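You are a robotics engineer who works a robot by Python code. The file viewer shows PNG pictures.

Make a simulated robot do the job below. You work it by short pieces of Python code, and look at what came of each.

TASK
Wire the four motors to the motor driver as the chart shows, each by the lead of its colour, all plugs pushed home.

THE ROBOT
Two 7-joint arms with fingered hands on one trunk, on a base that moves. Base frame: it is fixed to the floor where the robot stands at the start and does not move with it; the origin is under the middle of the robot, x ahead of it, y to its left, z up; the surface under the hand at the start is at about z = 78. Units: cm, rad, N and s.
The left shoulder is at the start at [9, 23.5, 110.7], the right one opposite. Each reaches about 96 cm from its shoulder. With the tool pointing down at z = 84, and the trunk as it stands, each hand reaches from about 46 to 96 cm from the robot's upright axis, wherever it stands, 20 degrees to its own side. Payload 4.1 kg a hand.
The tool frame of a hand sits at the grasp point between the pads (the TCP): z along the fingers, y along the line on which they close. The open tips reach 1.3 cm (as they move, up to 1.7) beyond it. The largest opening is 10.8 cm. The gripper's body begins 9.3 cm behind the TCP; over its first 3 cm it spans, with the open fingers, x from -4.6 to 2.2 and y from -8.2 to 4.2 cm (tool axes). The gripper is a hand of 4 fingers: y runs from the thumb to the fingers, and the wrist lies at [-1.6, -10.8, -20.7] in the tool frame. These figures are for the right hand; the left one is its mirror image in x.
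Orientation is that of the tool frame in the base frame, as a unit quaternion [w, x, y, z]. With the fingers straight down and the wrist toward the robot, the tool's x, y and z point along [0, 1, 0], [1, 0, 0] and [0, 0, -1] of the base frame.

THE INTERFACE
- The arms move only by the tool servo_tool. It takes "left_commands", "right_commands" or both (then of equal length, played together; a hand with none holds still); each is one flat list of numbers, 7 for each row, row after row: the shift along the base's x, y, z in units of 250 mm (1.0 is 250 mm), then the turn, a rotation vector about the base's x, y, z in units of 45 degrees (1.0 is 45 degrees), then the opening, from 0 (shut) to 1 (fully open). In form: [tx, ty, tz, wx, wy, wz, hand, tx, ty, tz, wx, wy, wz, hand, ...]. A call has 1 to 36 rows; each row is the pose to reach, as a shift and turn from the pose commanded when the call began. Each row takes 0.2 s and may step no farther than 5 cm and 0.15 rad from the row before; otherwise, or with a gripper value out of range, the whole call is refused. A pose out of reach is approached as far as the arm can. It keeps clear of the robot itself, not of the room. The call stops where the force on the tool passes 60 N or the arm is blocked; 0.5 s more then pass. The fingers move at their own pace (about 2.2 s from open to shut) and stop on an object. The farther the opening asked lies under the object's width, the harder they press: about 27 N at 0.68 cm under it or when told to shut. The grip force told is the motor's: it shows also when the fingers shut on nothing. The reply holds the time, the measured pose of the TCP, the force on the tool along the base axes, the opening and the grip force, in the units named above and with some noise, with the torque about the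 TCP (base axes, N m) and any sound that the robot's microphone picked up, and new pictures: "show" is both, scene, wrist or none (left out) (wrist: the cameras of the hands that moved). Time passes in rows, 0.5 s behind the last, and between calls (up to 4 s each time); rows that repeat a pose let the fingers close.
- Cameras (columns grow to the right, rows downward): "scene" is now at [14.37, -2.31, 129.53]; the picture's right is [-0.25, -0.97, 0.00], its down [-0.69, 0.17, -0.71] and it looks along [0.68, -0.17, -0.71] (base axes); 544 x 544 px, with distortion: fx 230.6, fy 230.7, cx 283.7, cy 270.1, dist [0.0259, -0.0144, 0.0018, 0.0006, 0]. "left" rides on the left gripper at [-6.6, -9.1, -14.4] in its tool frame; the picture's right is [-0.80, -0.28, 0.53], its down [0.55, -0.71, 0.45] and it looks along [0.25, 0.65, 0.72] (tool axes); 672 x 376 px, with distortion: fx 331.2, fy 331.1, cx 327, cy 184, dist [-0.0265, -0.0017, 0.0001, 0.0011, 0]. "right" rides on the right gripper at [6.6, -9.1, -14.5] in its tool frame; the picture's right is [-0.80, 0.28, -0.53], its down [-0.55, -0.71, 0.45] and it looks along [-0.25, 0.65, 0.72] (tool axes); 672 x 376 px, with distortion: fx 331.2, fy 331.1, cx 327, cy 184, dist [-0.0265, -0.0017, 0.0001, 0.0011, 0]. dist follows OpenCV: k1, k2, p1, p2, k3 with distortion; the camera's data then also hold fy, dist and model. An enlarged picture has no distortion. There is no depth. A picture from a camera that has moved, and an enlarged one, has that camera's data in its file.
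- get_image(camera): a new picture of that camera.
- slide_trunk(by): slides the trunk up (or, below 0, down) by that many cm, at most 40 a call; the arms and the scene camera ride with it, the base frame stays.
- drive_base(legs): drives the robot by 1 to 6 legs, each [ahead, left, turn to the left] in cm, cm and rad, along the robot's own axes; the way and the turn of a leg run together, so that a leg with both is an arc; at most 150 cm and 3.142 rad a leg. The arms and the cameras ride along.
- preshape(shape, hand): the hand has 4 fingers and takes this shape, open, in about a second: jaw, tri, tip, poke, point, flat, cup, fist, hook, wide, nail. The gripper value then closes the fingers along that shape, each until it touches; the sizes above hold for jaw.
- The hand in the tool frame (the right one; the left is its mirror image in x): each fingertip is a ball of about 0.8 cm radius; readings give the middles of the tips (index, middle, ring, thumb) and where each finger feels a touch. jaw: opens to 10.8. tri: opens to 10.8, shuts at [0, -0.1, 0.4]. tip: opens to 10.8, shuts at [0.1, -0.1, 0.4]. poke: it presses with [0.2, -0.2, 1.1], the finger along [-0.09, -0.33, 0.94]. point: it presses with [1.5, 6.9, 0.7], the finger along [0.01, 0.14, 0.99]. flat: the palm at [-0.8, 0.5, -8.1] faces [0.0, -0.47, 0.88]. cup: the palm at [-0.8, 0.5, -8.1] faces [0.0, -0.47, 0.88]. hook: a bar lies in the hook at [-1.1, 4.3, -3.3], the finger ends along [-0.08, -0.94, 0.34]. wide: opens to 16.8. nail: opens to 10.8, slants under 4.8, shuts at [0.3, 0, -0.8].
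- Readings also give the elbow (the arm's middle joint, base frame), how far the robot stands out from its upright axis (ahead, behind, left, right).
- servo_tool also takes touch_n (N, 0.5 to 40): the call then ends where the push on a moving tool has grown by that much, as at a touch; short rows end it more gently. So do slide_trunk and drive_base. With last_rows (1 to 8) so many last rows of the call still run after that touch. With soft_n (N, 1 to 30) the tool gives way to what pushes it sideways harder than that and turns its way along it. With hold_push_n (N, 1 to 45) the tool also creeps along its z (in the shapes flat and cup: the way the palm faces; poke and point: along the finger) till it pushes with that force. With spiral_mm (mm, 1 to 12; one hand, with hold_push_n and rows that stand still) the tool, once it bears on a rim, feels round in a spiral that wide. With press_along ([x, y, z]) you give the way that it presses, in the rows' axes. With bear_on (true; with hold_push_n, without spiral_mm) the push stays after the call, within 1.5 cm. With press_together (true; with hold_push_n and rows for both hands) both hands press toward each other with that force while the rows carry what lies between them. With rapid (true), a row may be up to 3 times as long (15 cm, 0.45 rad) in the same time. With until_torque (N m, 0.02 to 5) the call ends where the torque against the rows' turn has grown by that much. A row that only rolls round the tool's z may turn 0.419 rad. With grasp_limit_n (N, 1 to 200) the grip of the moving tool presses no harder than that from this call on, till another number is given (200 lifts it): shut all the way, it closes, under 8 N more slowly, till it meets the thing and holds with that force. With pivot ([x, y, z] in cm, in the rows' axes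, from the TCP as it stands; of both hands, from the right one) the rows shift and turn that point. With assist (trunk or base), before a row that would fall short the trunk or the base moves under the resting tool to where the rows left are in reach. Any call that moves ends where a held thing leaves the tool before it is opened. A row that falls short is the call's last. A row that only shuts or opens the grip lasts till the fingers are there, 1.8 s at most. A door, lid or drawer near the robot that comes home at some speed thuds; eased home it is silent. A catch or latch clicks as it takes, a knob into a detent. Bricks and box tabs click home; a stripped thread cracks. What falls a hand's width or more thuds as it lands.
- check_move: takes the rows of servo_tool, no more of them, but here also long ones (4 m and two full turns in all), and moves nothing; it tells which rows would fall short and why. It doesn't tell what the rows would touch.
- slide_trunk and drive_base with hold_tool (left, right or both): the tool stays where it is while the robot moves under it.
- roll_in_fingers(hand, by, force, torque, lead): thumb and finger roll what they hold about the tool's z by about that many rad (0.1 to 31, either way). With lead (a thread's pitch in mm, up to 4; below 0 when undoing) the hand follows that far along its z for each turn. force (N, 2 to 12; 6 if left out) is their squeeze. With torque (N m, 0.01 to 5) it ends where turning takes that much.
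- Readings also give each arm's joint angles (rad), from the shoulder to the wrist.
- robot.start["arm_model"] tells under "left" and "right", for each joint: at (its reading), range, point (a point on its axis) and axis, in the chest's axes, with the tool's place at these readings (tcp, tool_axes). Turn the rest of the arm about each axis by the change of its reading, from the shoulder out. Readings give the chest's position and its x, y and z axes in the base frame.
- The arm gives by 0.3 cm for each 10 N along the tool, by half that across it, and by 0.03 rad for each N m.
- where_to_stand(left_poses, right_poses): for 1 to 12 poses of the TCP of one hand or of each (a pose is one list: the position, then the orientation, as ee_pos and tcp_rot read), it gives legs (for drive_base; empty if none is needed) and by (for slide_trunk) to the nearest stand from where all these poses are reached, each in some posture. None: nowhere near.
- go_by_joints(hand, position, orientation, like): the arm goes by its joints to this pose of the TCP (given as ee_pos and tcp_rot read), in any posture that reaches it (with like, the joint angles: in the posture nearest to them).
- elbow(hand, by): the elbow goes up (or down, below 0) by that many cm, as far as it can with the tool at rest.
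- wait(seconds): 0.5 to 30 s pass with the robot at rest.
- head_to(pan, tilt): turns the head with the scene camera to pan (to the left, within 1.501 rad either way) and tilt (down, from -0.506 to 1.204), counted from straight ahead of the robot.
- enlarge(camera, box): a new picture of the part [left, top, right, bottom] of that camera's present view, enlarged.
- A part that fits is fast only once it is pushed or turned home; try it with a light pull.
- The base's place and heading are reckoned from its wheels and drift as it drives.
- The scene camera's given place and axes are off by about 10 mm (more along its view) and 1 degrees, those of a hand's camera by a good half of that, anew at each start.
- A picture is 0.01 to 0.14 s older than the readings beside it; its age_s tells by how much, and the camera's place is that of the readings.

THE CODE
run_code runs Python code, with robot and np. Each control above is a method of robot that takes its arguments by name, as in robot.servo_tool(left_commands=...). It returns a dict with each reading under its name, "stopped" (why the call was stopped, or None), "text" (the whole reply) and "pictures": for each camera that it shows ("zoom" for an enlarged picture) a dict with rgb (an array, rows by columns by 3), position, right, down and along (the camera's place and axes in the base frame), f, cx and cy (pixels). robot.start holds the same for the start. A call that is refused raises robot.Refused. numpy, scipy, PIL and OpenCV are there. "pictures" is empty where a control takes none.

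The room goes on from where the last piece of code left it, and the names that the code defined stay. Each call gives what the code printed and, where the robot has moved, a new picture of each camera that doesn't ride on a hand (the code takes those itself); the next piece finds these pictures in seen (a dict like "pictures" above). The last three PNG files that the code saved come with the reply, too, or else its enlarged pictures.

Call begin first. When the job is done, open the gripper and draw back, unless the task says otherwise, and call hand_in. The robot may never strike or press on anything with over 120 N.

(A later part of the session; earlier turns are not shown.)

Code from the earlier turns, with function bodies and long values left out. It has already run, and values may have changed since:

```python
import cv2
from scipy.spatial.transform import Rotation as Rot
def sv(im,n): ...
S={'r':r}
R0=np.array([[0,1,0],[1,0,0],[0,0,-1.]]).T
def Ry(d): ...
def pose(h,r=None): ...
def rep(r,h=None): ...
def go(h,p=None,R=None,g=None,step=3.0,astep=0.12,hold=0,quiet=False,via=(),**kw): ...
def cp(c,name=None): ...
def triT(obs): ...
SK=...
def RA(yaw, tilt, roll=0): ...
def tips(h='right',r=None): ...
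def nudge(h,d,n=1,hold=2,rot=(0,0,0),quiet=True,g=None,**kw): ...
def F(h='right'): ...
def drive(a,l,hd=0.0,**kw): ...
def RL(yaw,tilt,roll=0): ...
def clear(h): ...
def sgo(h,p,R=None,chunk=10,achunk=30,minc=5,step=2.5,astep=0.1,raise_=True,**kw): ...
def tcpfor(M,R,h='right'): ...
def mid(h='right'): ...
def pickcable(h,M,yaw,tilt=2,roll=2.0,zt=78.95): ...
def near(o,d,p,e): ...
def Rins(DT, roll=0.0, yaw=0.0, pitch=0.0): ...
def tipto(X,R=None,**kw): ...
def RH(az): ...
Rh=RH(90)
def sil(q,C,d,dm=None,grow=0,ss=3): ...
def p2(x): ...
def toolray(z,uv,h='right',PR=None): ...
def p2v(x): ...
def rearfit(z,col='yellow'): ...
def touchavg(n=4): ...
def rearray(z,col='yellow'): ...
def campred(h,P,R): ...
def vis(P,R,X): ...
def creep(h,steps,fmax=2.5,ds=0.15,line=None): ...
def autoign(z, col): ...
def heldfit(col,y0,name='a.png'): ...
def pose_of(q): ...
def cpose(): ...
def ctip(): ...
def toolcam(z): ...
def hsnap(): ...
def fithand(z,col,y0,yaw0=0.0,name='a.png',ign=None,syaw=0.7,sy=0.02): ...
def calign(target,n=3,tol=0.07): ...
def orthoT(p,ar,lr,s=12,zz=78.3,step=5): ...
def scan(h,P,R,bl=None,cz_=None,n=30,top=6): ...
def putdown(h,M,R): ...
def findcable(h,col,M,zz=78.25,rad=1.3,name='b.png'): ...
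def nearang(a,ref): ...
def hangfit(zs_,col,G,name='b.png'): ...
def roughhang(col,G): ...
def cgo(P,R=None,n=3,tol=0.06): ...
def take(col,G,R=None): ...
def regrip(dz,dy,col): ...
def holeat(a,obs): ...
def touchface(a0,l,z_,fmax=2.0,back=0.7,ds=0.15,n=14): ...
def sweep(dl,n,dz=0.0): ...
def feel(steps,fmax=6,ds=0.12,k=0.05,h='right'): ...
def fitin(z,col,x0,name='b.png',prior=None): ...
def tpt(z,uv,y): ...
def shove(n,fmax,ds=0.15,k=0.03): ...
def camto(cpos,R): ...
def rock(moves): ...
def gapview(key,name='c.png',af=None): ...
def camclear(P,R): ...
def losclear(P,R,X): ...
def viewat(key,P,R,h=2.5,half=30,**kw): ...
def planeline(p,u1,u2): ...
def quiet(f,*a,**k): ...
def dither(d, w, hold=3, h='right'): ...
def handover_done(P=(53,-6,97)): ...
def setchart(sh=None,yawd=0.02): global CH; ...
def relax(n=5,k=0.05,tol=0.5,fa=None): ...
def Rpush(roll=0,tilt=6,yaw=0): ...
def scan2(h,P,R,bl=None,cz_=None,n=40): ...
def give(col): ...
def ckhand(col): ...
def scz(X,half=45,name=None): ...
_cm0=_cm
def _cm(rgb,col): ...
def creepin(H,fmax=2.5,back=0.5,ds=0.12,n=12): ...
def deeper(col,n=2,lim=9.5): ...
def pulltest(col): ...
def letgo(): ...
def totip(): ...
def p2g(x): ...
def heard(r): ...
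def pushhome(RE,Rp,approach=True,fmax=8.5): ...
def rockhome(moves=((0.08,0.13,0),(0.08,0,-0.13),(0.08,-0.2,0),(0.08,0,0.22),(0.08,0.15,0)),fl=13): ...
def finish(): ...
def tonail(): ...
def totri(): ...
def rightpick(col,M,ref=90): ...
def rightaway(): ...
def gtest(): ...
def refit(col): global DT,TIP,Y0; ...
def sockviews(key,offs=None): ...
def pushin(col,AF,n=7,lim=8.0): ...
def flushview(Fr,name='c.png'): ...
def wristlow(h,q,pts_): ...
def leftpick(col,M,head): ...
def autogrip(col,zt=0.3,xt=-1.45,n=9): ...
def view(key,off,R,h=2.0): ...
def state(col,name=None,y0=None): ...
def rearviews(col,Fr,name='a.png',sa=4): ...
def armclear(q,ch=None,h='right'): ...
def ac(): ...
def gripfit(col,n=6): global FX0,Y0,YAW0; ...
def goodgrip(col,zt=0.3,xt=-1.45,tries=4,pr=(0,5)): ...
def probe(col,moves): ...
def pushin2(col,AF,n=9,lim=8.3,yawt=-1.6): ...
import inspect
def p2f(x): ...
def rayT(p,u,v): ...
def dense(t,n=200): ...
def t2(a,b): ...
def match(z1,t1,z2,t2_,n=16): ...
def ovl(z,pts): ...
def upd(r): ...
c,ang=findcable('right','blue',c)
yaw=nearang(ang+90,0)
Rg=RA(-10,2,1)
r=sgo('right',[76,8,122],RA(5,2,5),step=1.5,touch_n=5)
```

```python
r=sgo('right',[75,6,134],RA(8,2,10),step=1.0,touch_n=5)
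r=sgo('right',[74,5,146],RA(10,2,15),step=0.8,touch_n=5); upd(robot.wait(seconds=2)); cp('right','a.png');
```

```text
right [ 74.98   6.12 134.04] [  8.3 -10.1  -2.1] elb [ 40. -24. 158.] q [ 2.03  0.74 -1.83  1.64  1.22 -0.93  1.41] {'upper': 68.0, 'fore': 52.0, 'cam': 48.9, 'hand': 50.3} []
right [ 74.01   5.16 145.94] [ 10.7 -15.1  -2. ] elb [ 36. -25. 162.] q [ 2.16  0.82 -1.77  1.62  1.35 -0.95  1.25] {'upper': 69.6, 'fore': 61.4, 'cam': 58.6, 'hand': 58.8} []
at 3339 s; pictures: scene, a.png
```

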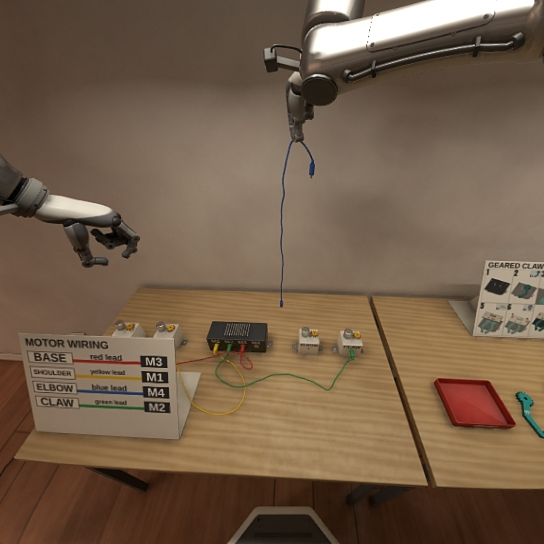

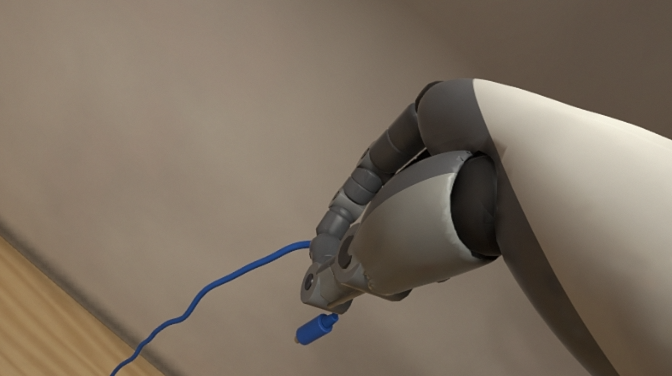

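```python
sc=seen['scene']; 
def onA(p,u,v,a):
    o,d=rayT(p,u,v); return o+d*(a-o[0])/d[0]
ps=cp('scene'); print(onA(ps,281,307,74.2),onA(ps,295,141,74.2))
r=sgo('right',[56,5,147],RA(25,2,12),step=1.0,touch_n=5)
r=drive(-17,7,0.004,hold_tool='right')
r=sgo('right',[47,-8,147],RA(45,2,8),step=1.0,touch_n=5)
r=sgo('right',[46,-21,144],RA(70,2,5),step=1.0,touch_n=5); upd(robot.wait(seconds=3)); ps=cp('scene'); cp('right','a.png');
```

```text
[74.2    8.692 86.353] [ 74.2     5.062 145.363]
right [ 56.18   5.01 146.92] [ 25.2 -12.3  -2.2] elb [ 29. -34. 165.] q [ 2.3   1.09 -1.67  2.15  1.43 -0.96  1.27] {'upper': 72.8, 'fore': 64.3, 'cam': 61.3, 'hand': 55.9} []
stopped: None t 3351.0
  left P [ 37.3   42.26 126.9 ] ypr [-50.8  -0.1  -0.5] F [ 0.5 -0.8 -0.6] Tq [ 0.01 -0.02  0.01] w 2.4 g 0.0 elb [  1.  65. 151.]
  right P [ 56.26   4.62 146.81] ypr [ 25.  -12.3  -2.1] F [0.2 0.5 0.1] Tq [ 0.05 -0.01  0.  ] w 0.01 g 5.3 elb [ 20. -29. 163.]
base [-16.875   6.539   0.001]
right [ 46.88  -8.09 147.06] [45.1 -7.9 -2.1] elb [ 12. -41. 160.] q [ 2.1   1.28 -1.54  1.87  1.94 -0.91  0.28] {'upper': 81.7, 'fore': 75.6, 'cam': 73.3, 'hand': 63.8} []
right [ 46.11 -20.88 144.12] [69.9 -4.7 -1.9] elb [ 11. -45. 155.] q [ 1.87  1.39 -1.35  1.58  2.36 -1.24 -0.58] {'upper': 81.8, 'fore': 84.0, 'cam': 83.7, 'hand': 70.8} []
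at 3369 s; pictures: scene, a.png
```

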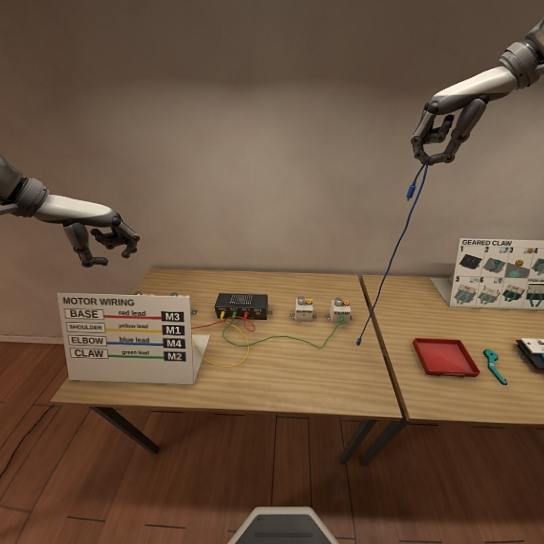

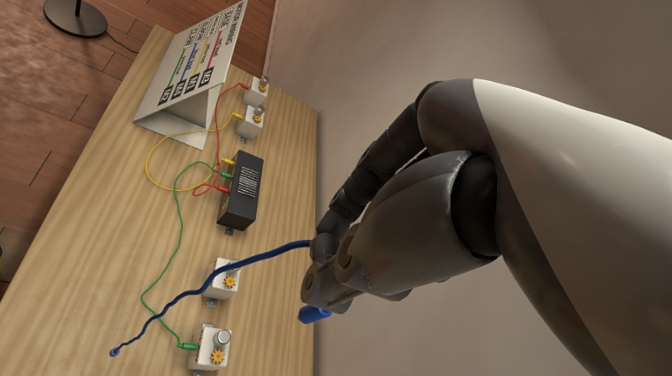

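```python
pr=cp('right'); X,e=triT([(ps,358,345),(pr,110,355)]); print(X,e)
P=pose('right')[0]; tgt=np.array([46.5,-19.0]); P2=np.r_[P[:2]+tgt-X[:2],P[2]-(X[2]-80)]
r=sgo('right',P2,RA(75,2,3),step=0.6,touch_n=5); upd(robot.wait(seconds=2))
r=go('right',P2+[-2,0,-2.5],step=0.5,quiet=True)
r=go('right',P2+[-8,0,-6.5],step=0.7,quiet=True)
r=sgo('right',P2+[-13,-0.5,-12],RA(80,2,2),step=0.8); cp('right','a.png');
```

```text
[ 43.333 -19.259  84.872] [0.05 0.05]
right [ 49.16 -20.55 139.29] [75.  -3.3 -2. ] elb [ 15. -44. 153.] q [ 1.78  1.3  -1.35  1.5   2.35 -1.24 -0.72] {'upper': 80.8, 'fore': 80.5, 'cam': 80.5, 'hand': 67.4} []
right [ 36.26 -21.01 127.29] [80.2 -2.  -2.1] elb [  5. -50. 151.] q [ 1.65  1.59 -1.43  2.08  2.31 -0.96 -0.74] {'upper': 83.3, 'fore': 74.9, 'cam': 77.3, 'hand': 62.1} []
at 3382 s; pictures: scene, a.png
```

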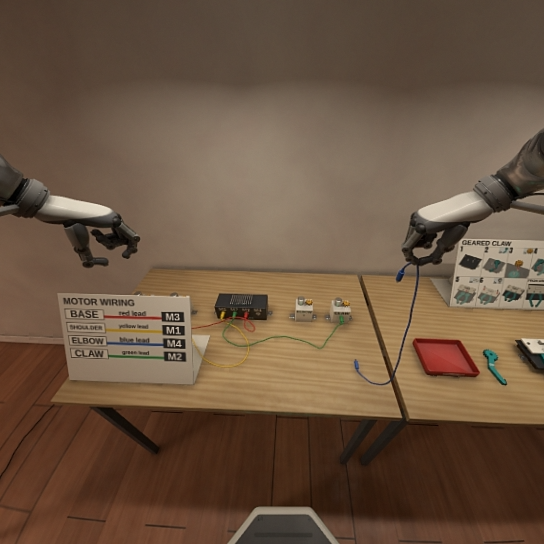

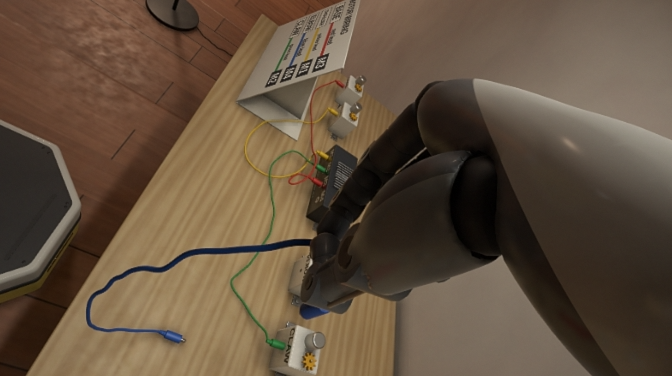

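```python
r=sgo('right',[35,-15,117],RA(85,2,1),step=1.0)
r=sgo('right',[34,-5,106],RA(90,2,1),step=1.0)
r=sgo('right',[34.5,3,96],RA(90,2,1),step=1.0); cp('right','a.png');
```

```text
right [ 34.82 -14.9  117.18] [84.9 -1.1 -2.2] elb [ 11. -49. 148.] q [ 1.55  1.46 -1.54  2.22  2.07 -0.72 -0.65] {'upper': 81.8, 'fore': 64.7, 'cam': 68.4, 'hand': 52.6} []
right [ 33.87  -4.84 106.03] [90.2 -0.9 -2.1] elb [ 20. -43. 142.] q [ 1.46  1.14 -1.73  2.22  1.6  -0.48 -0.33] {'upper': 78.3, 'fore': 51.1, 'cam': 56.3, 'hand': 40.2} []
right [34.35  3.11 96.01] [89.8 -1.  -1.9] elb [ 24. -37. 133.] q [ 1.26  0.86 -1.74  2.04  1.18 -0.44 -0.04] {'upper': 73.6, 'fore': 40.6, 'cam': 46.7, 'hand': 30.9} []
at 3398 s; pictures: scene, a.png
```

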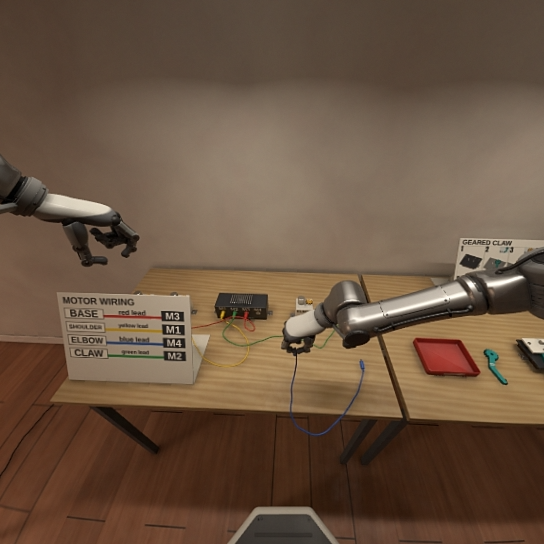

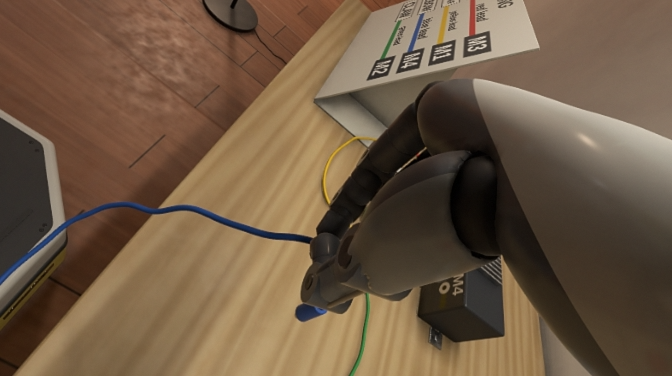

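```python
r=sgo('right',[43,8,90],RA(85,2,1),step=1.0)
r=sgo('right',[43,5,85],RA(85,2,1),step=0.8); cp('right','a.png')
r=robot.enlarge(camera='scene',box=[220,290,420,450]); sv(r['pictures']['zoom']['rgb'],'b.png')
```

```text
right [43.2   8.13 90.05] [84.9 -0.8 -1.8] elb [ 28. -28. 129.] q [ 1.26  0.6  -1.75  1.61  1.46 -0.37 -0.26] {'upper': 64.5, 'fore': 32.9, 'cam': 37.6, 'hand': 24.1} []
right [42.91  4.84 84.84] [84.9 -0.9 -2.1] elb [ 26. -29. 126.] q [ 1.18  0.6  -1.76  1.54  1.53 -0.33 -0.41] {'upper': 64.6, 'fore': 35.6, 'cam': 40.0, 'hand': 27.3} []
at 3404 s; pictures: scene, a.png, b.png
```

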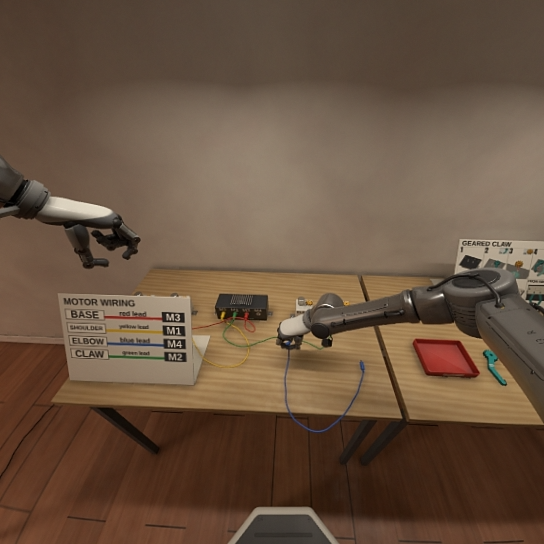

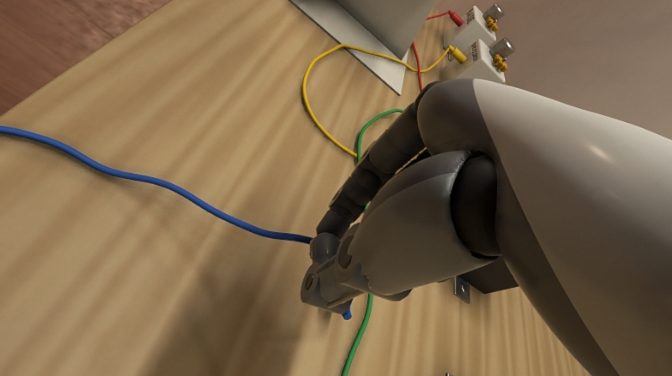

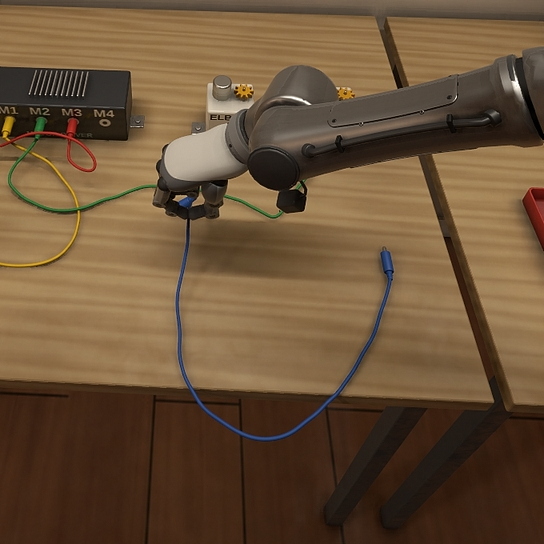

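```python
putdown('right',[42.5,3],RA(88,2,1)); r=nudge('right',[0,0,6],n=4,hold=1); cp('right','a.png')
r=sgo('right',[40,-10,100],RA(85,0,0),chunk=25,step=3)
r=sgo('right',[33,-38,106],RA(90,0,0),chunk=25,step=3.5); totri()
r=drive(-2,7,0.004)
```

```text
stopped: stopped in row 6 (right hand): the force on the tool changed by as much as was asked; the commanded pose now lies on the row's line, as far along as the tool got t 3406.8
  right P [42.67  3.21 78.32] ypr [88.2 -1.  -1.9] F [-0.6 -0.2  0.7] Tq [-0.03  0.05  0.02] w 0.01 g 4.9 elb [ 24. -28. 120.]
  >> right joints allow a turn about the tool's z of: [0.0, -1.047]
  >> stopped in row 6 (right hand): the force on the tool changed by as much as was asked; the commanded pose now lies on the row's line, as far along as the tool got
right [ 40.02  -9.94 100.  ] [85.   0.3 -0.3] elb [ 20. -43. 138.] q [ 1.3   1.09 -1.65  1.94  1.8  -0.53 -0.62] {'upper': 77.8, 'fore': 52.3, 'cam': 56.7, 'hand': 42.5} []
right [ 32.95 -37.85 106.3 ] [89.6  0.1 -0.6] elb [  4. -53. 143.] q [ 1.08  1.6  -1.38  1.78  2.36 -1.02 -1.49] {'upper': 83.5, 'fore': 81.9, 'cam': 86.9, 'hand': 72.1} []
stopped: None t 3423.1
  left P [ 52.26  42.35 126.87] ypr [-51.2   0.1  -0.6] F [ 0.2 -1.  -0.7] Tq [0.01 0.04 0.  ] w 2.4 g 0.0 elb [ 16.  66. 152.]
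  right P [ 47.68 -37.8  106.26] ypr [89.4  0.1 -0. ] F [ 0.3  0.3 -0.4] Tq [-0.01 -0.03  0.02] w 2.72 g 0.1 elb [ 18. -53. 143.]
base [-2.301  7.166 -0.004]
at 3423 s; pictures: scene, a.png
```

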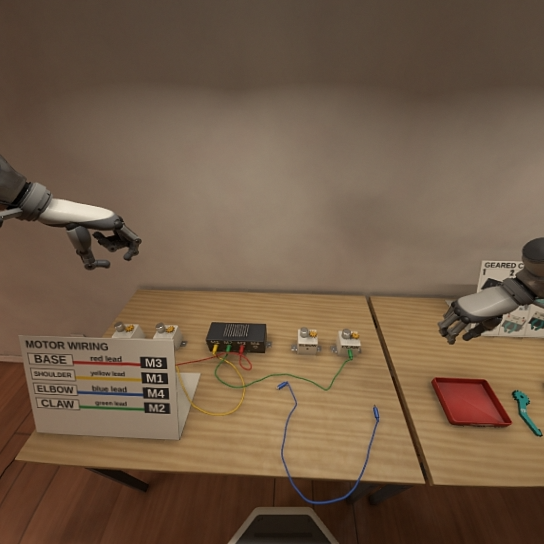

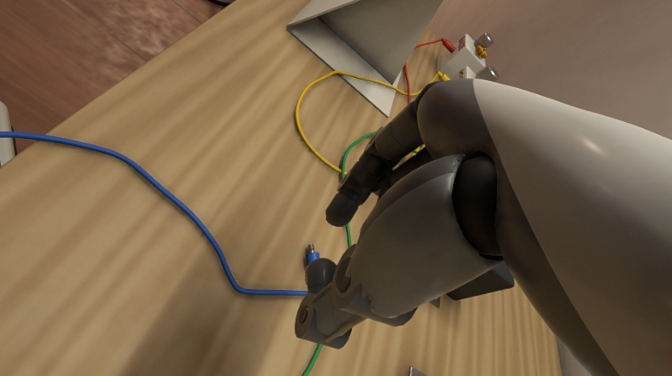

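```python
r=sgo('left',[52,20,120],RL(-75,0),chunk=15,touch_n=5)
r=sgo('left',[50,3,99],RL(-95,0),chunk=15,touch_n=5,hold=1); upd(robot.wait(seconds=0.5))
p=cp('left','a.png'); sv(orthoT(p,[30,60],[-26,16],s=18),'b.png')
```

```text
left [ 51.81  19.98 120.18] [-75.2  -0.2   0. ] elb [ 32.  57. 152.] q [ 1.75  1.23 -1.89  1.88 -0.84  0.59  2.37] {'upper': 42.1, 'fore': 29.2, 'cam': 30.9, 'hand': 24.4} []
left [49.81  3.   98.85] [-95.2  -0.    0.4] elb [ 43.  41. 136.] q [ 1.44  0.64 -1.88  1.56 -0.91  0.42  2.14] {'upper': 24.3, 'fore': 17.0, 'cam': 23.5, 'hand': 23.0} []
at 3446 s; pictures: scene, a.png, b.png
```

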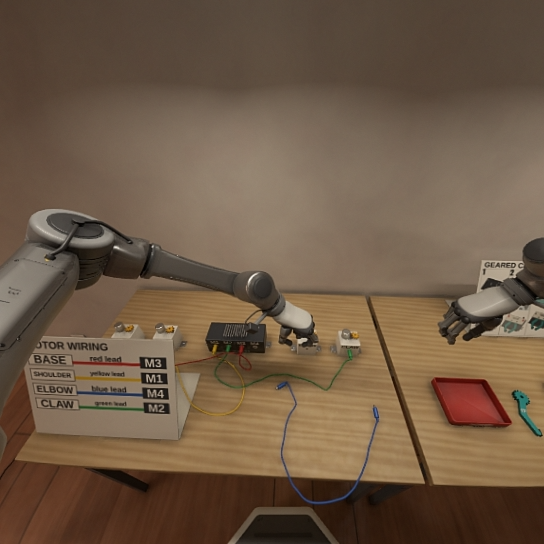

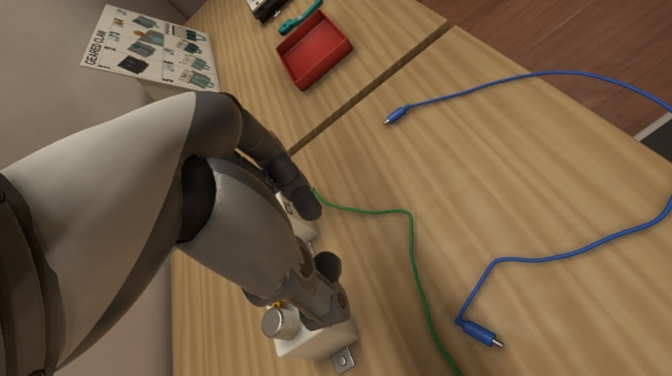

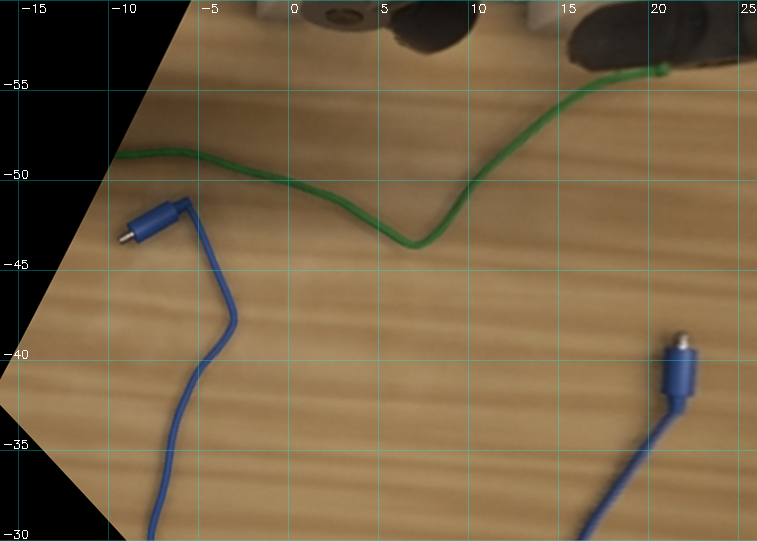

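```python
leftpick('blue',[44.7,3.95],21)
```

```text
cable at [44.731  3.882] dir -157.1 width 0.4
left [44.67  3.96 86.15] [-67.4  -2.4   1.5] elb [ 45.  33. 134.] q [ 1.5   0.4  -2.44  1.7  -0.62 -0.46  2.39] {'upper': 22.3, 'fore': 12.4, 'cam': 26.1, 'hand': 18.2} []
cable at [44.734  3.883] dir -157.9 width 0.43
yaw -67.8749521004303
predicted [ 1.29  0.35 -2.38  1.46 -0.74 -0.37  2.4 ] {'upper': 14.6, 'fore': 8.1, 'cam': 24.6, 'hand': 17.3}
[44.882  3.905 78.984] {'upper': 13.5, 'fore': 7.2, 'cam': 24.7, 'hand': 17.4}
at 3462 s; pictures: scene, b.png, a.png
```

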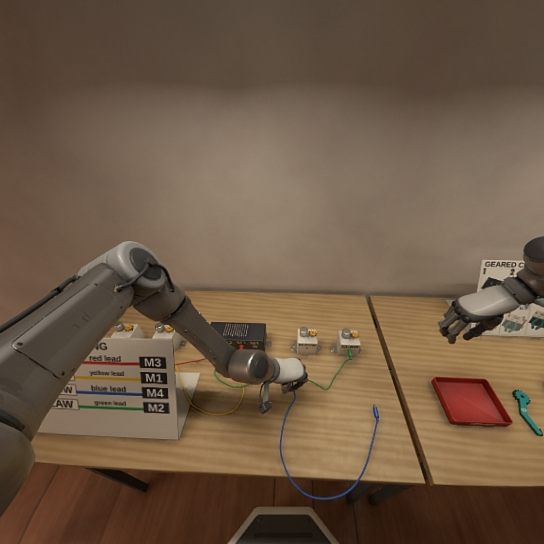

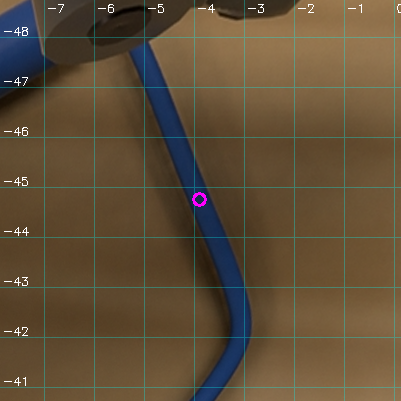

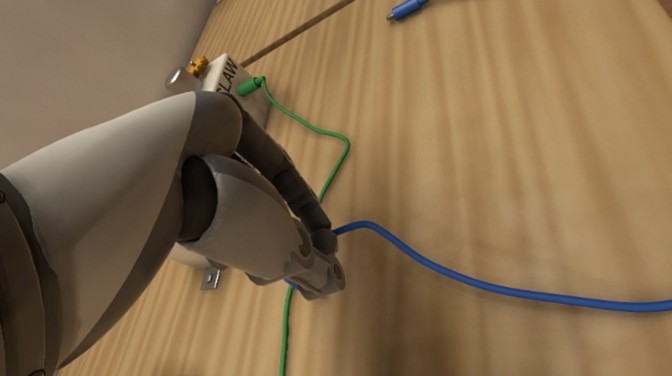

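```python
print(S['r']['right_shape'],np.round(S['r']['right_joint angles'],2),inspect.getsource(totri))
G=give('blue')
```

```text
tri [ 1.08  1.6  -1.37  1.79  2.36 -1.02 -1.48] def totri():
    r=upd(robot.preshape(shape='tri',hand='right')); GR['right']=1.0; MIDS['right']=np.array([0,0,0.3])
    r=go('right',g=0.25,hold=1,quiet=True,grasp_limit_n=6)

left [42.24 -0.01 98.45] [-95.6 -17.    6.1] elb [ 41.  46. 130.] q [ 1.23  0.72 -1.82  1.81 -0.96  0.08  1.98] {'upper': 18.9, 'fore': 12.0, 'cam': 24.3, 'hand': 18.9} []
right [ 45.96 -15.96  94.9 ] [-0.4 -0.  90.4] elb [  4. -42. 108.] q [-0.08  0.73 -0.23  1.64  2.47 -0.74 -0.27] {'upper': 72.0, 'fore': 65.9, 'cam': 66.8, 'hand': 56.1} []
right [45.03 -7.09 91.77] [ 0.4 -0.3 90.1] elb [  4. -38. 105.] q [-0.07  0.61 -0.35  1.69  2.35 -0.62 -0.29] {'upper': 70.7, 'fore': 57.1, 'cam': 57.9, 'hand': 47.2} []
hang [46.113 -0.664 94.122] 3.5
at 3479 s; pictures: scene, b.png, a.png
```

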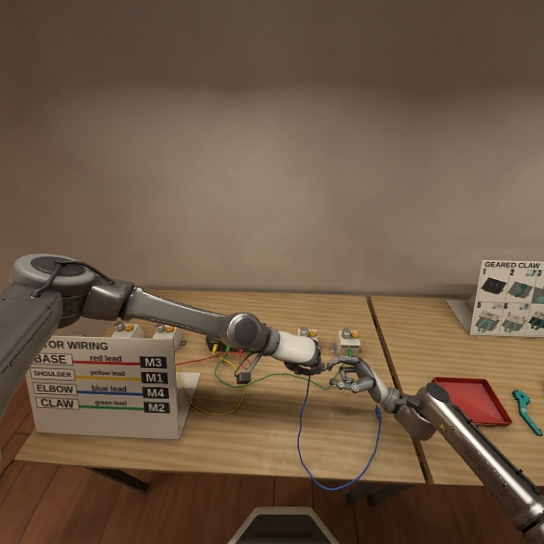

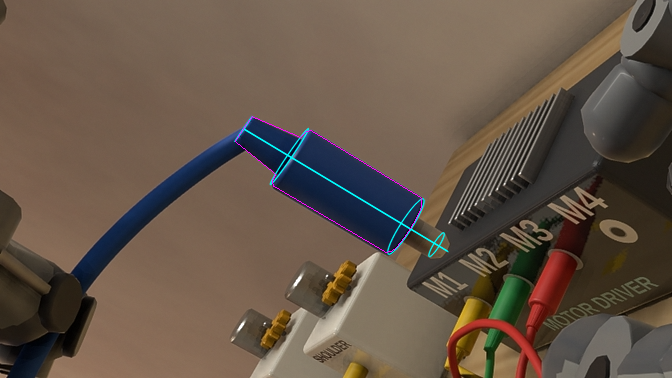

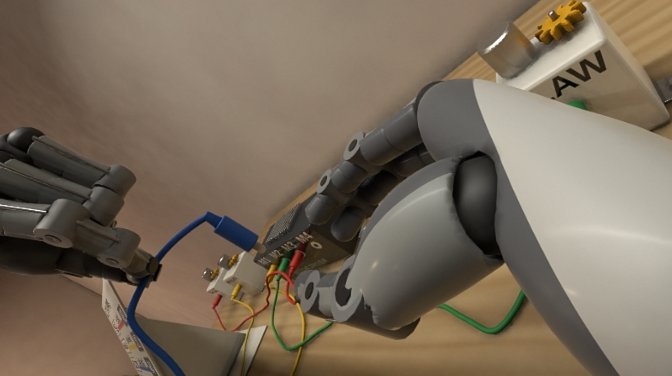

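```python
Rh2=Rh@Ry(-2)
G,Pg=take('blue',G,R=Rh2)
g=goodgrip('blue',zt=0.35)
```

```text
hang [45.931 -0.958 94.244] 7.5
hang [45.966 -0.908 94.235] 4.4
hang [45.962 -0.871 94.207] 4.9
at [45.912 -1.333 95.696] want [46.031 -1.258 95.705]
touch idx/mid/thumb [[0.89, 0.49, 0.37], [-0.93, 0.4, 0.4], [0.01, -0.86, 0.31]] w 0.92 g 6.5
   mean z 0.348 dz 0.04 yaw -2.2 pitch 4.4 tip [-2.41 -0.31  0.57]
touch idx/mid/thumb [[0.83, 0.5, 0.41], [-0.92, 0.42, 0.37], [0.0, -0.89, 0.3]] w 0.83 g 9.6
   mean z 0.346 dz -0.04 yaw -2.0 pitch 4.8 tip [-2.41 -0.31  0.57]
ok zt 0.35
at 3510 s; pictures: scene, a.png, b.png
```

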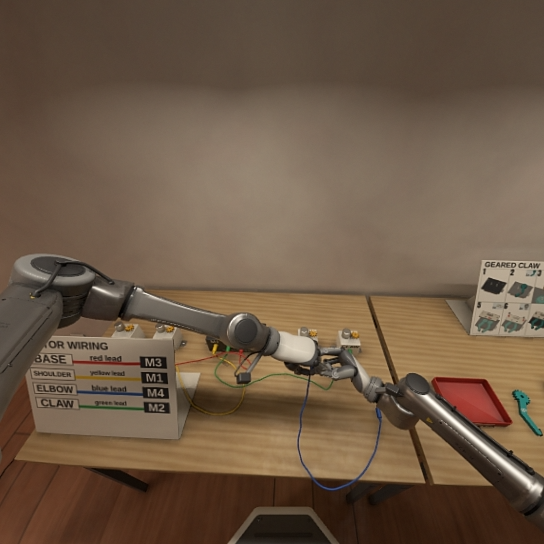

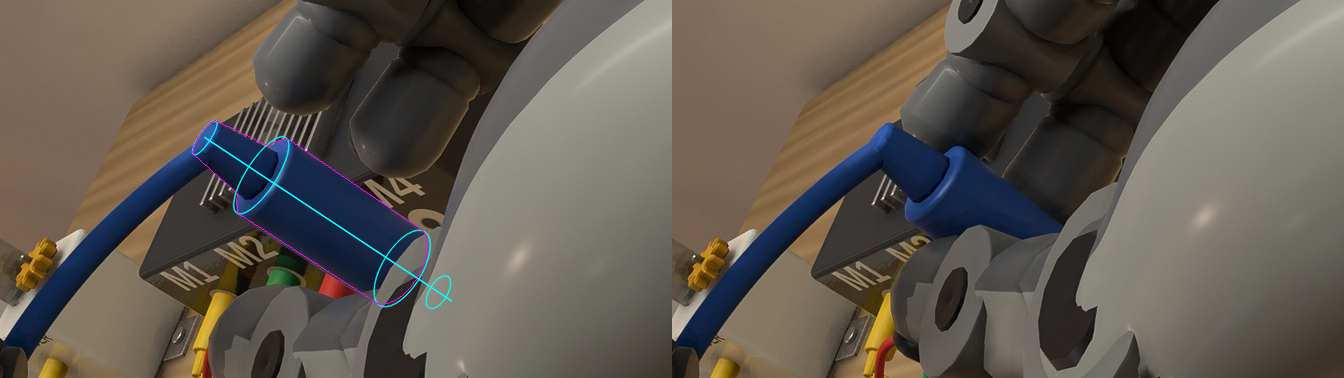

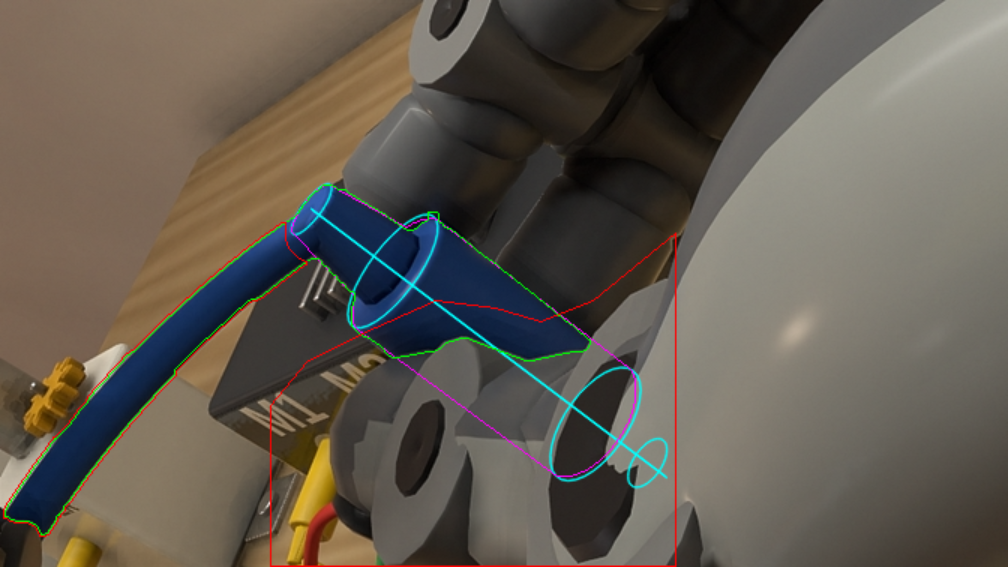

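```python
handover_done(P=(50,1,93))
g=gripfit('blue'); TIP,DT=g[3],g[4]; print(TIP,DT)
```

```text
left [ 51.78  42.12 125.85] [-49.7  -0.1  -0. ] elb [ 16.  66. 151.] q [ 1.78  1.72 -1.9   1.83 -0.86  0.79  2.42] {'upper': 47.8, 'fore': 34.6, 'cam': 36.0, 'hand': 25.1} []
right [49.95  1.05 93.18] [89.8 -0.  -0.1] elb [ 32. -38. 119.] q [ 0.78  0.77 -1.13  1.94  1.27 -0.92 -0.42] {'upper': 67.0, 'fore': 39.6, 'cam': 43.5, 'hand': 31.0} []
touch idx/mid/thumb [[0.89, 0.47, 0.38], [-0.91, 0.43, 0.43], [-0.02, -0.9, 0.37]] w 0.74 g 6.3
   mean z 0.386 dz 0.05 yaw -0.9 pitch 5.7 tip [-2.52 -0.26  0.68]
[-2.525 -0.262  0.681] [-0.995 -0.016  0.1  ]
at 3526 s; pictures: scene, b.png
```

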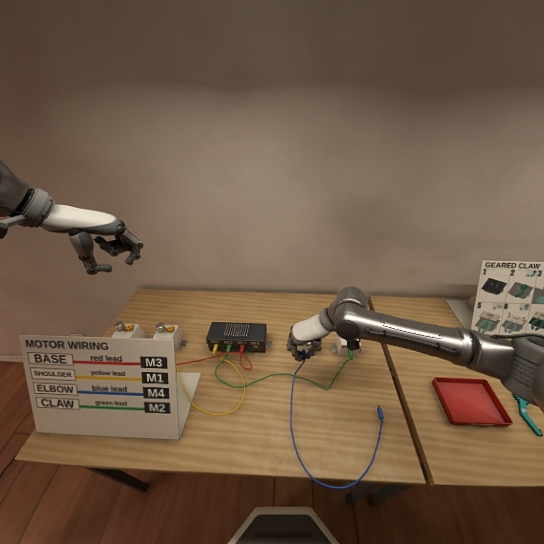

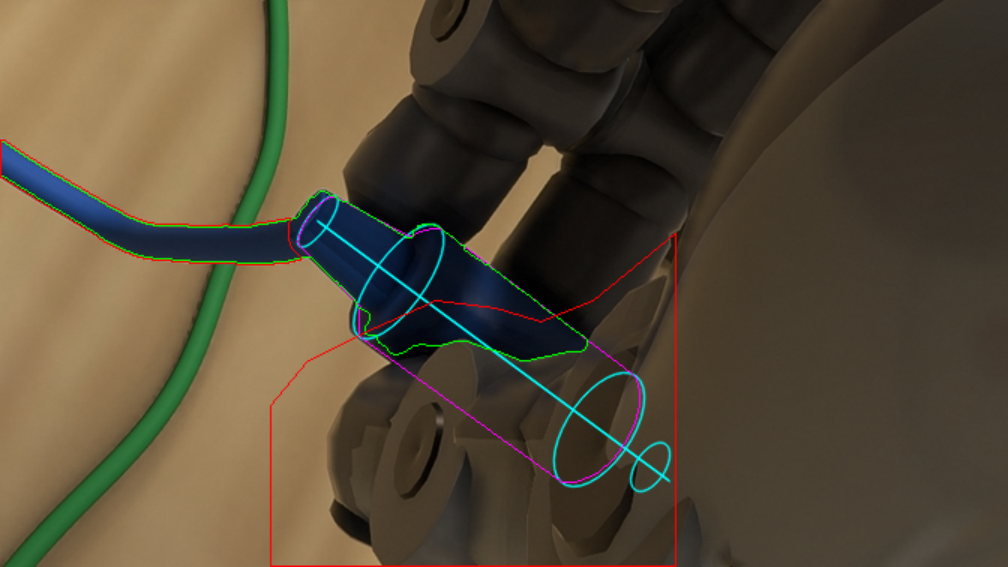

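```python
z=hsnap(); a=cv2.GaussianBlur(z['rgb'],(0,0),1.0)
for (u,v) in [(240,215),(243,205),(250,225),(238,222),(270,215),(330,215),(370,225),(300,170),(215,150),(262,125),(350,180),(380,200),(245,245),(225,200),(290,245),(420,220)]: print((u,v),a[v,u],end='; ')
im=np.clip((z['rgb']/255.)**0.5*255*1.2,0,255).astype(np.uint8); sv(cv2.resize(im,None,fx=1.5,fy=1.5),'a.png')
```

```text
(240, 215) [38 36 41]; (243, 205) [26 31 44]; (250, 225) [31 32 40]; (238, 222) [50 47 50]; (270, 215) [ 8 14 26]; (330, 215) [22 29 45]; (370, 225) [17 21 32]; (300, 170) [ 8 17 32]; (215, 150) [15 36 67]; (262, 125) [28 29 32]; (350, 180) [3 3 4]; (380, 200) [12 10  8]; (245, 245) [162 131  90]; (225, 200) [168 141  97]; (290, 245) [79 65 47]; (420, 220) [64 52 38];
at 3526 s; pictures: a.png
```

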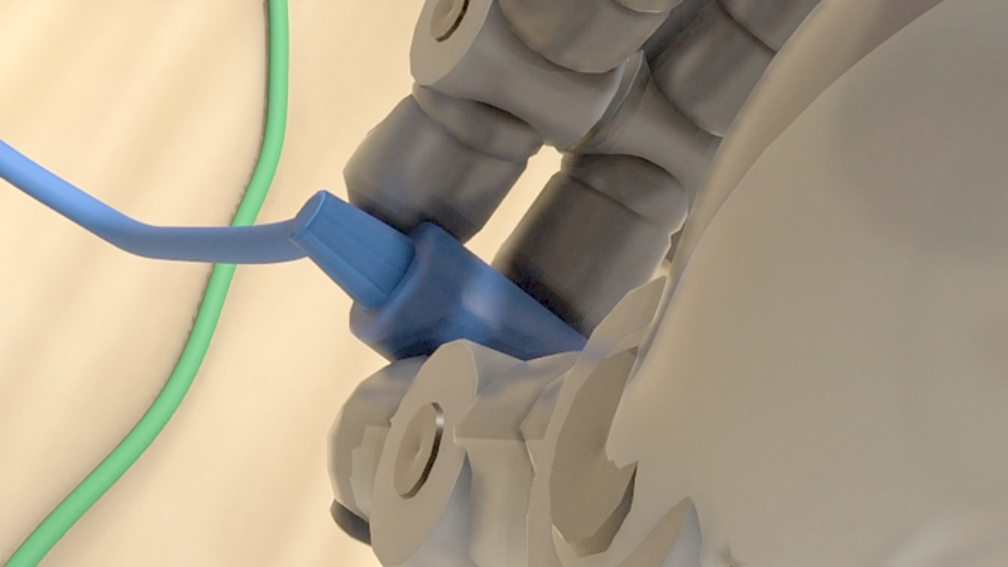

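```python
_cm_old=_cm
def _cm(rgb,col):
    if col!='blue': return _cm_old(rgb,col)
    m,grey=_cm0(rgb,col)
    a=cv2.GaussianBlur(rgb,(0,0),0.8).astype(np.float32)+1; R_,G_,B_=a[...,0],a[...,1],a[...,2]
    e=B_-0.62*R_; core=(B_/R_>1.22)&(B_-R_>5)&(B_>G_*1.15)
    core=cv2.morphologyEx(core.astype(np.uint8),cv2.MORPH_OPEN,np.ones((3,3),np.uint8))
    k=lambda n: cv2.getStructuringElement(cv2.MORPH_ELLIPSE,(n,n))
    lev=cv2.dilate(np.where(core>0,e,0).astype(np.float32),k(7))
    m=(cv2.dilate(core,k(7))>0)&(e>0.5*lev)
    m=cv2.morphologyEx(m.astype(np.uint8),cv2.MORPH_CLOSE,np.ones((5,5),np.uint8))
    m=cv2.morphologyEx(m,cv2.MORPH_OPEN,np.ones((3,3),np.uint8))
    return m,(grey&(1-m)).astype(np.uint8)
g=gripfit('blue'); TIP,DT=g[3],g[4]; print(TIP,DT)
```

```text
touch idx/mid/thumb [[0.87, 0.48, 0.4], [-0.87, 0.39, 0.39], [-0.01, -0.9, 0.36]] w 0.7 g 5.9
   mean z 0.379 dz -0.02 yaw -2.1 pitch 7.2 tip [-2.5  -0.33  0.75]
[-2.504 -0.332  0.754] [-0.991 -0.04   0.126]
at 3529 s; pictures: scene, b.png
```

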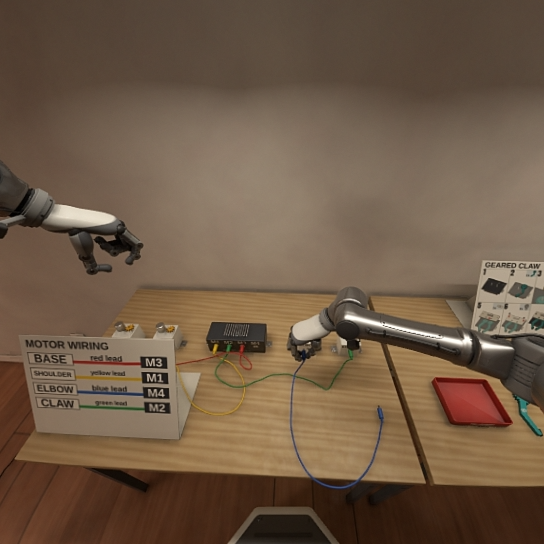

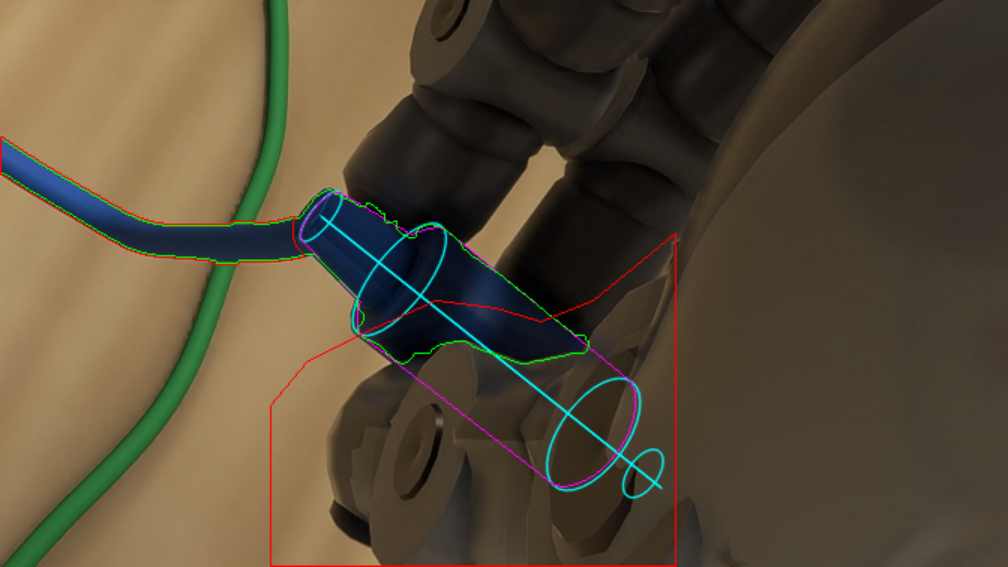

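```python
r=go('right',[44,1,84],RA(90,5,0),step=2.0,hold=1,quiet=True)
for i in range(3):
    g=gripfit('blue',n=4)
    if g is None: break
    print(S['r']['t'] if 't' in S['r'] else '')
```

```text
touch idx/mid/thumb [[0.89, 0.48, 0.42], [-0.81, 0.42, 0.41], [0.0, -0.9, 0.42]] w 0.58 g 6.3
   mean z 0.419 dz -0.01 yaw -1.5 pitch 6.8 tip [-2.51 -0.29  0.77]
3533.9
touch idx/mid/thumb [[0.9, 0.51, 0.41], [-0.84, 0.4, 0.44], [-0.01, -0.9, 0.38]] w 0.58 g 5.4
   mean z 0.404 dz 0.02 yaw -2.6 pitch 5.3 tip [-2.53 -0.33  0.72]
3539.1
touch idx/mid/thumb [[0.9, 0.55, 0.4], [-0.8, 0.4, 0.4], [-0.01, -0.9, 0.39]] w 0.58 g 6.5
   mean z 0.398 dz -0.0 yaw -3.3 pitch 3.9 tip [-2.54 -0.36  0.67]
3541.2
at 3541 s; pictures: scene, b.png
```

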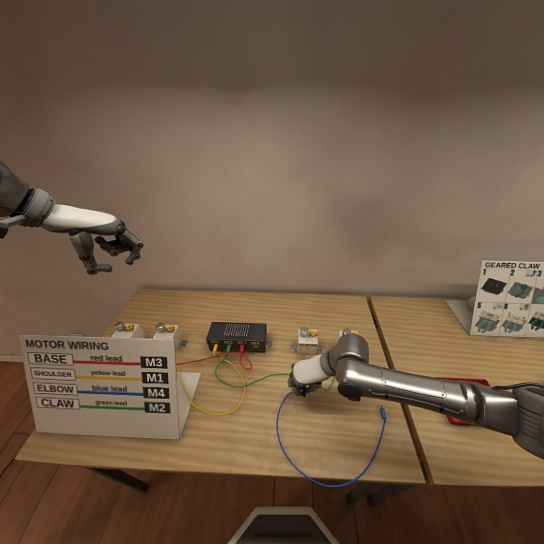

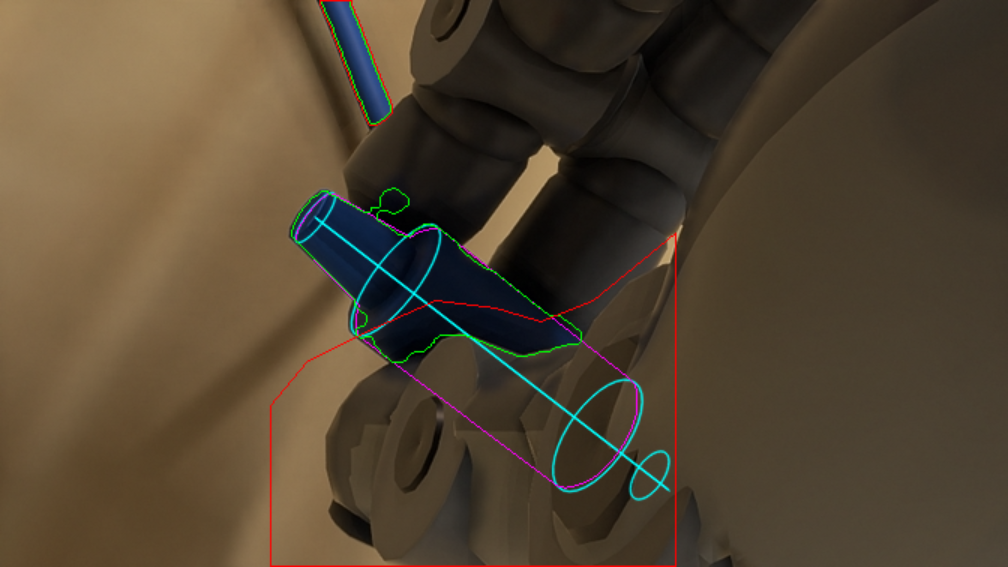

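```python
YAW0=-2.2; Y0=-0.22
Ts=[quiet(fithand,hsnap(),'blue',Y0,yaw0=YAW0,name=None) for i in range(3)]
for t,d in Ts: print(t.round(2),np.degrees(np.arcsin(d[1:])).round(1))
TIP=np.mean([t for t,d in Ts],0); DT=np.mean([d for t,d in Ts],0); DT/=np.linalg.norm(DT)
Ri=Rins(DT,10,yaw=-2.0); print(Rot.from_matrix(Ri@R0.T).as_euler('ZYX',degrees=True).round(1))
r=sgo('right',[50,5,90],RA(88,5,0),step=2)
SK['M4']=np.array([60.0,17.5,82.4])
obs,X=sockviews('M4',offs=(([-2,-9,9],RA(80,20,0)),([-3,5,11],RA(75,0,-15)),([-3.5,-0.5,3.0],Ri)))
```

```text
[-2.52 -0.31  0.74] [-2.   6.1]
[-2.51 -0.31  0.73] [-2.1  6. ]
[-2.52 -0.32  0.72] [-2.3  5.6]
[90.2 -9.8 -6.3]
right [49.96  5.12 90.11] [88.5 -0.1 -4.9] elb [ 31. -35. 115.] q [ 0.72  0.65 -1.16  1.9   1.02 -0.89 -0.33] {'upper': 65.0, 'fore': 35.0, 'cam': 39.1, 'hand': 27.1} []
right [55.44  9.2  91.05] [ 80.   -0.3 -20.1] elb [ 31. -30. 111.] q [ 0.67  0.5  -1.14  1.83  0.54 -0.91 -0.14] {'upper': 61.3, 'fore': 30.1, 'cam': 33.1, 'hand': 23.4} []
  hole [60.    17.552 81.929]
right [55.   23.58 94.04] [74.7 15.2 -0. ] elb [ 38. -12. 116.] q [ 0.99  0.08 -1.11  1.38  0.91 -1.27  0.02] {'upper': 43.0, 'fore': 15.3, 'cam': 15.7, 'hand': 9.3} []
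  hole [60.    16.953 81.449]
right [53.83 17.25 85.95] [89.8 -9.5 -6.4] elb [ 32. -24. 110.] q [ 0.71  0.34 -1.09  1.53  1.08 -0.77 -0.57] {'upper': 54.9, 'fore': 26.1, 'cam': 29.2, 'hand': 18.4} []
  hole [60.    17.392 81.965]
tri [59.535 17.083 82.481] [0.05 0.   0.05]
on z [array([59.69, 17.27, 82.3 ]), array([59.62, 17.06, 82.3 ]), array([59.7 , 17.15, 82.3 ])]
at 3560 s; pictures: scene, b.png, c.png
```

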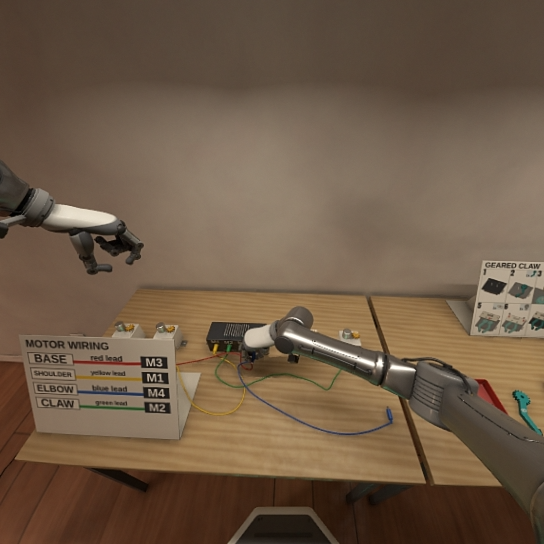

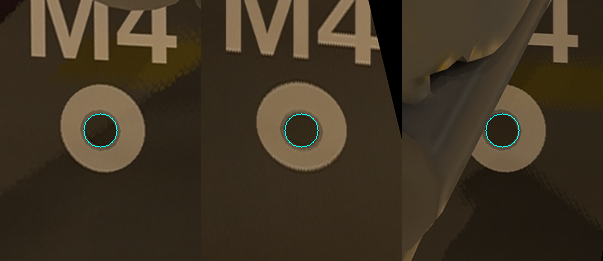

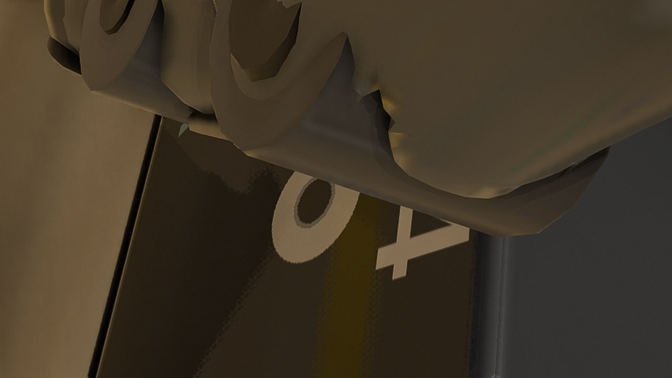

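```python
SK['M4']=np.array([59.57,17.1,82.43])
r=go('right',g=0.0,hold=3,grasp_limit_n=9,quiet=True)
r=go('right',SK['M4']+[-1.8,0,0.3]-Ri@TIP,Ri,step=0.7,hold=1,touch_n=3,quiet=True)
Ts=[quiet(fithand,hsnap(),'blue',Y0,yaw0=YAW0,name='b.png') for i in range(2)]
for t,d in Ts: print(t.round(2),np.degrees(np.arcsin(d[1:])).round(1))
touchavg(4); print(cpose()[0],F().round(1)); cp('right','a.png');
```

```text
[-2.56 -0.31  0.66] [-2.1  1.9]
[-2.57 -0.32  0.66] [-2.2  1.9]
touch idx/mid/thumb [[0.9, 0.4, 0.5], [-0.89, 0.44, 0.39], [-0.0, -0.94, 0.42]] w 0.31 g 9.0
[55.174 17.414 83.14 ] [-0.2  0.1  0.1]
at 3565 s; pictures: scene, b.png, a.png
```

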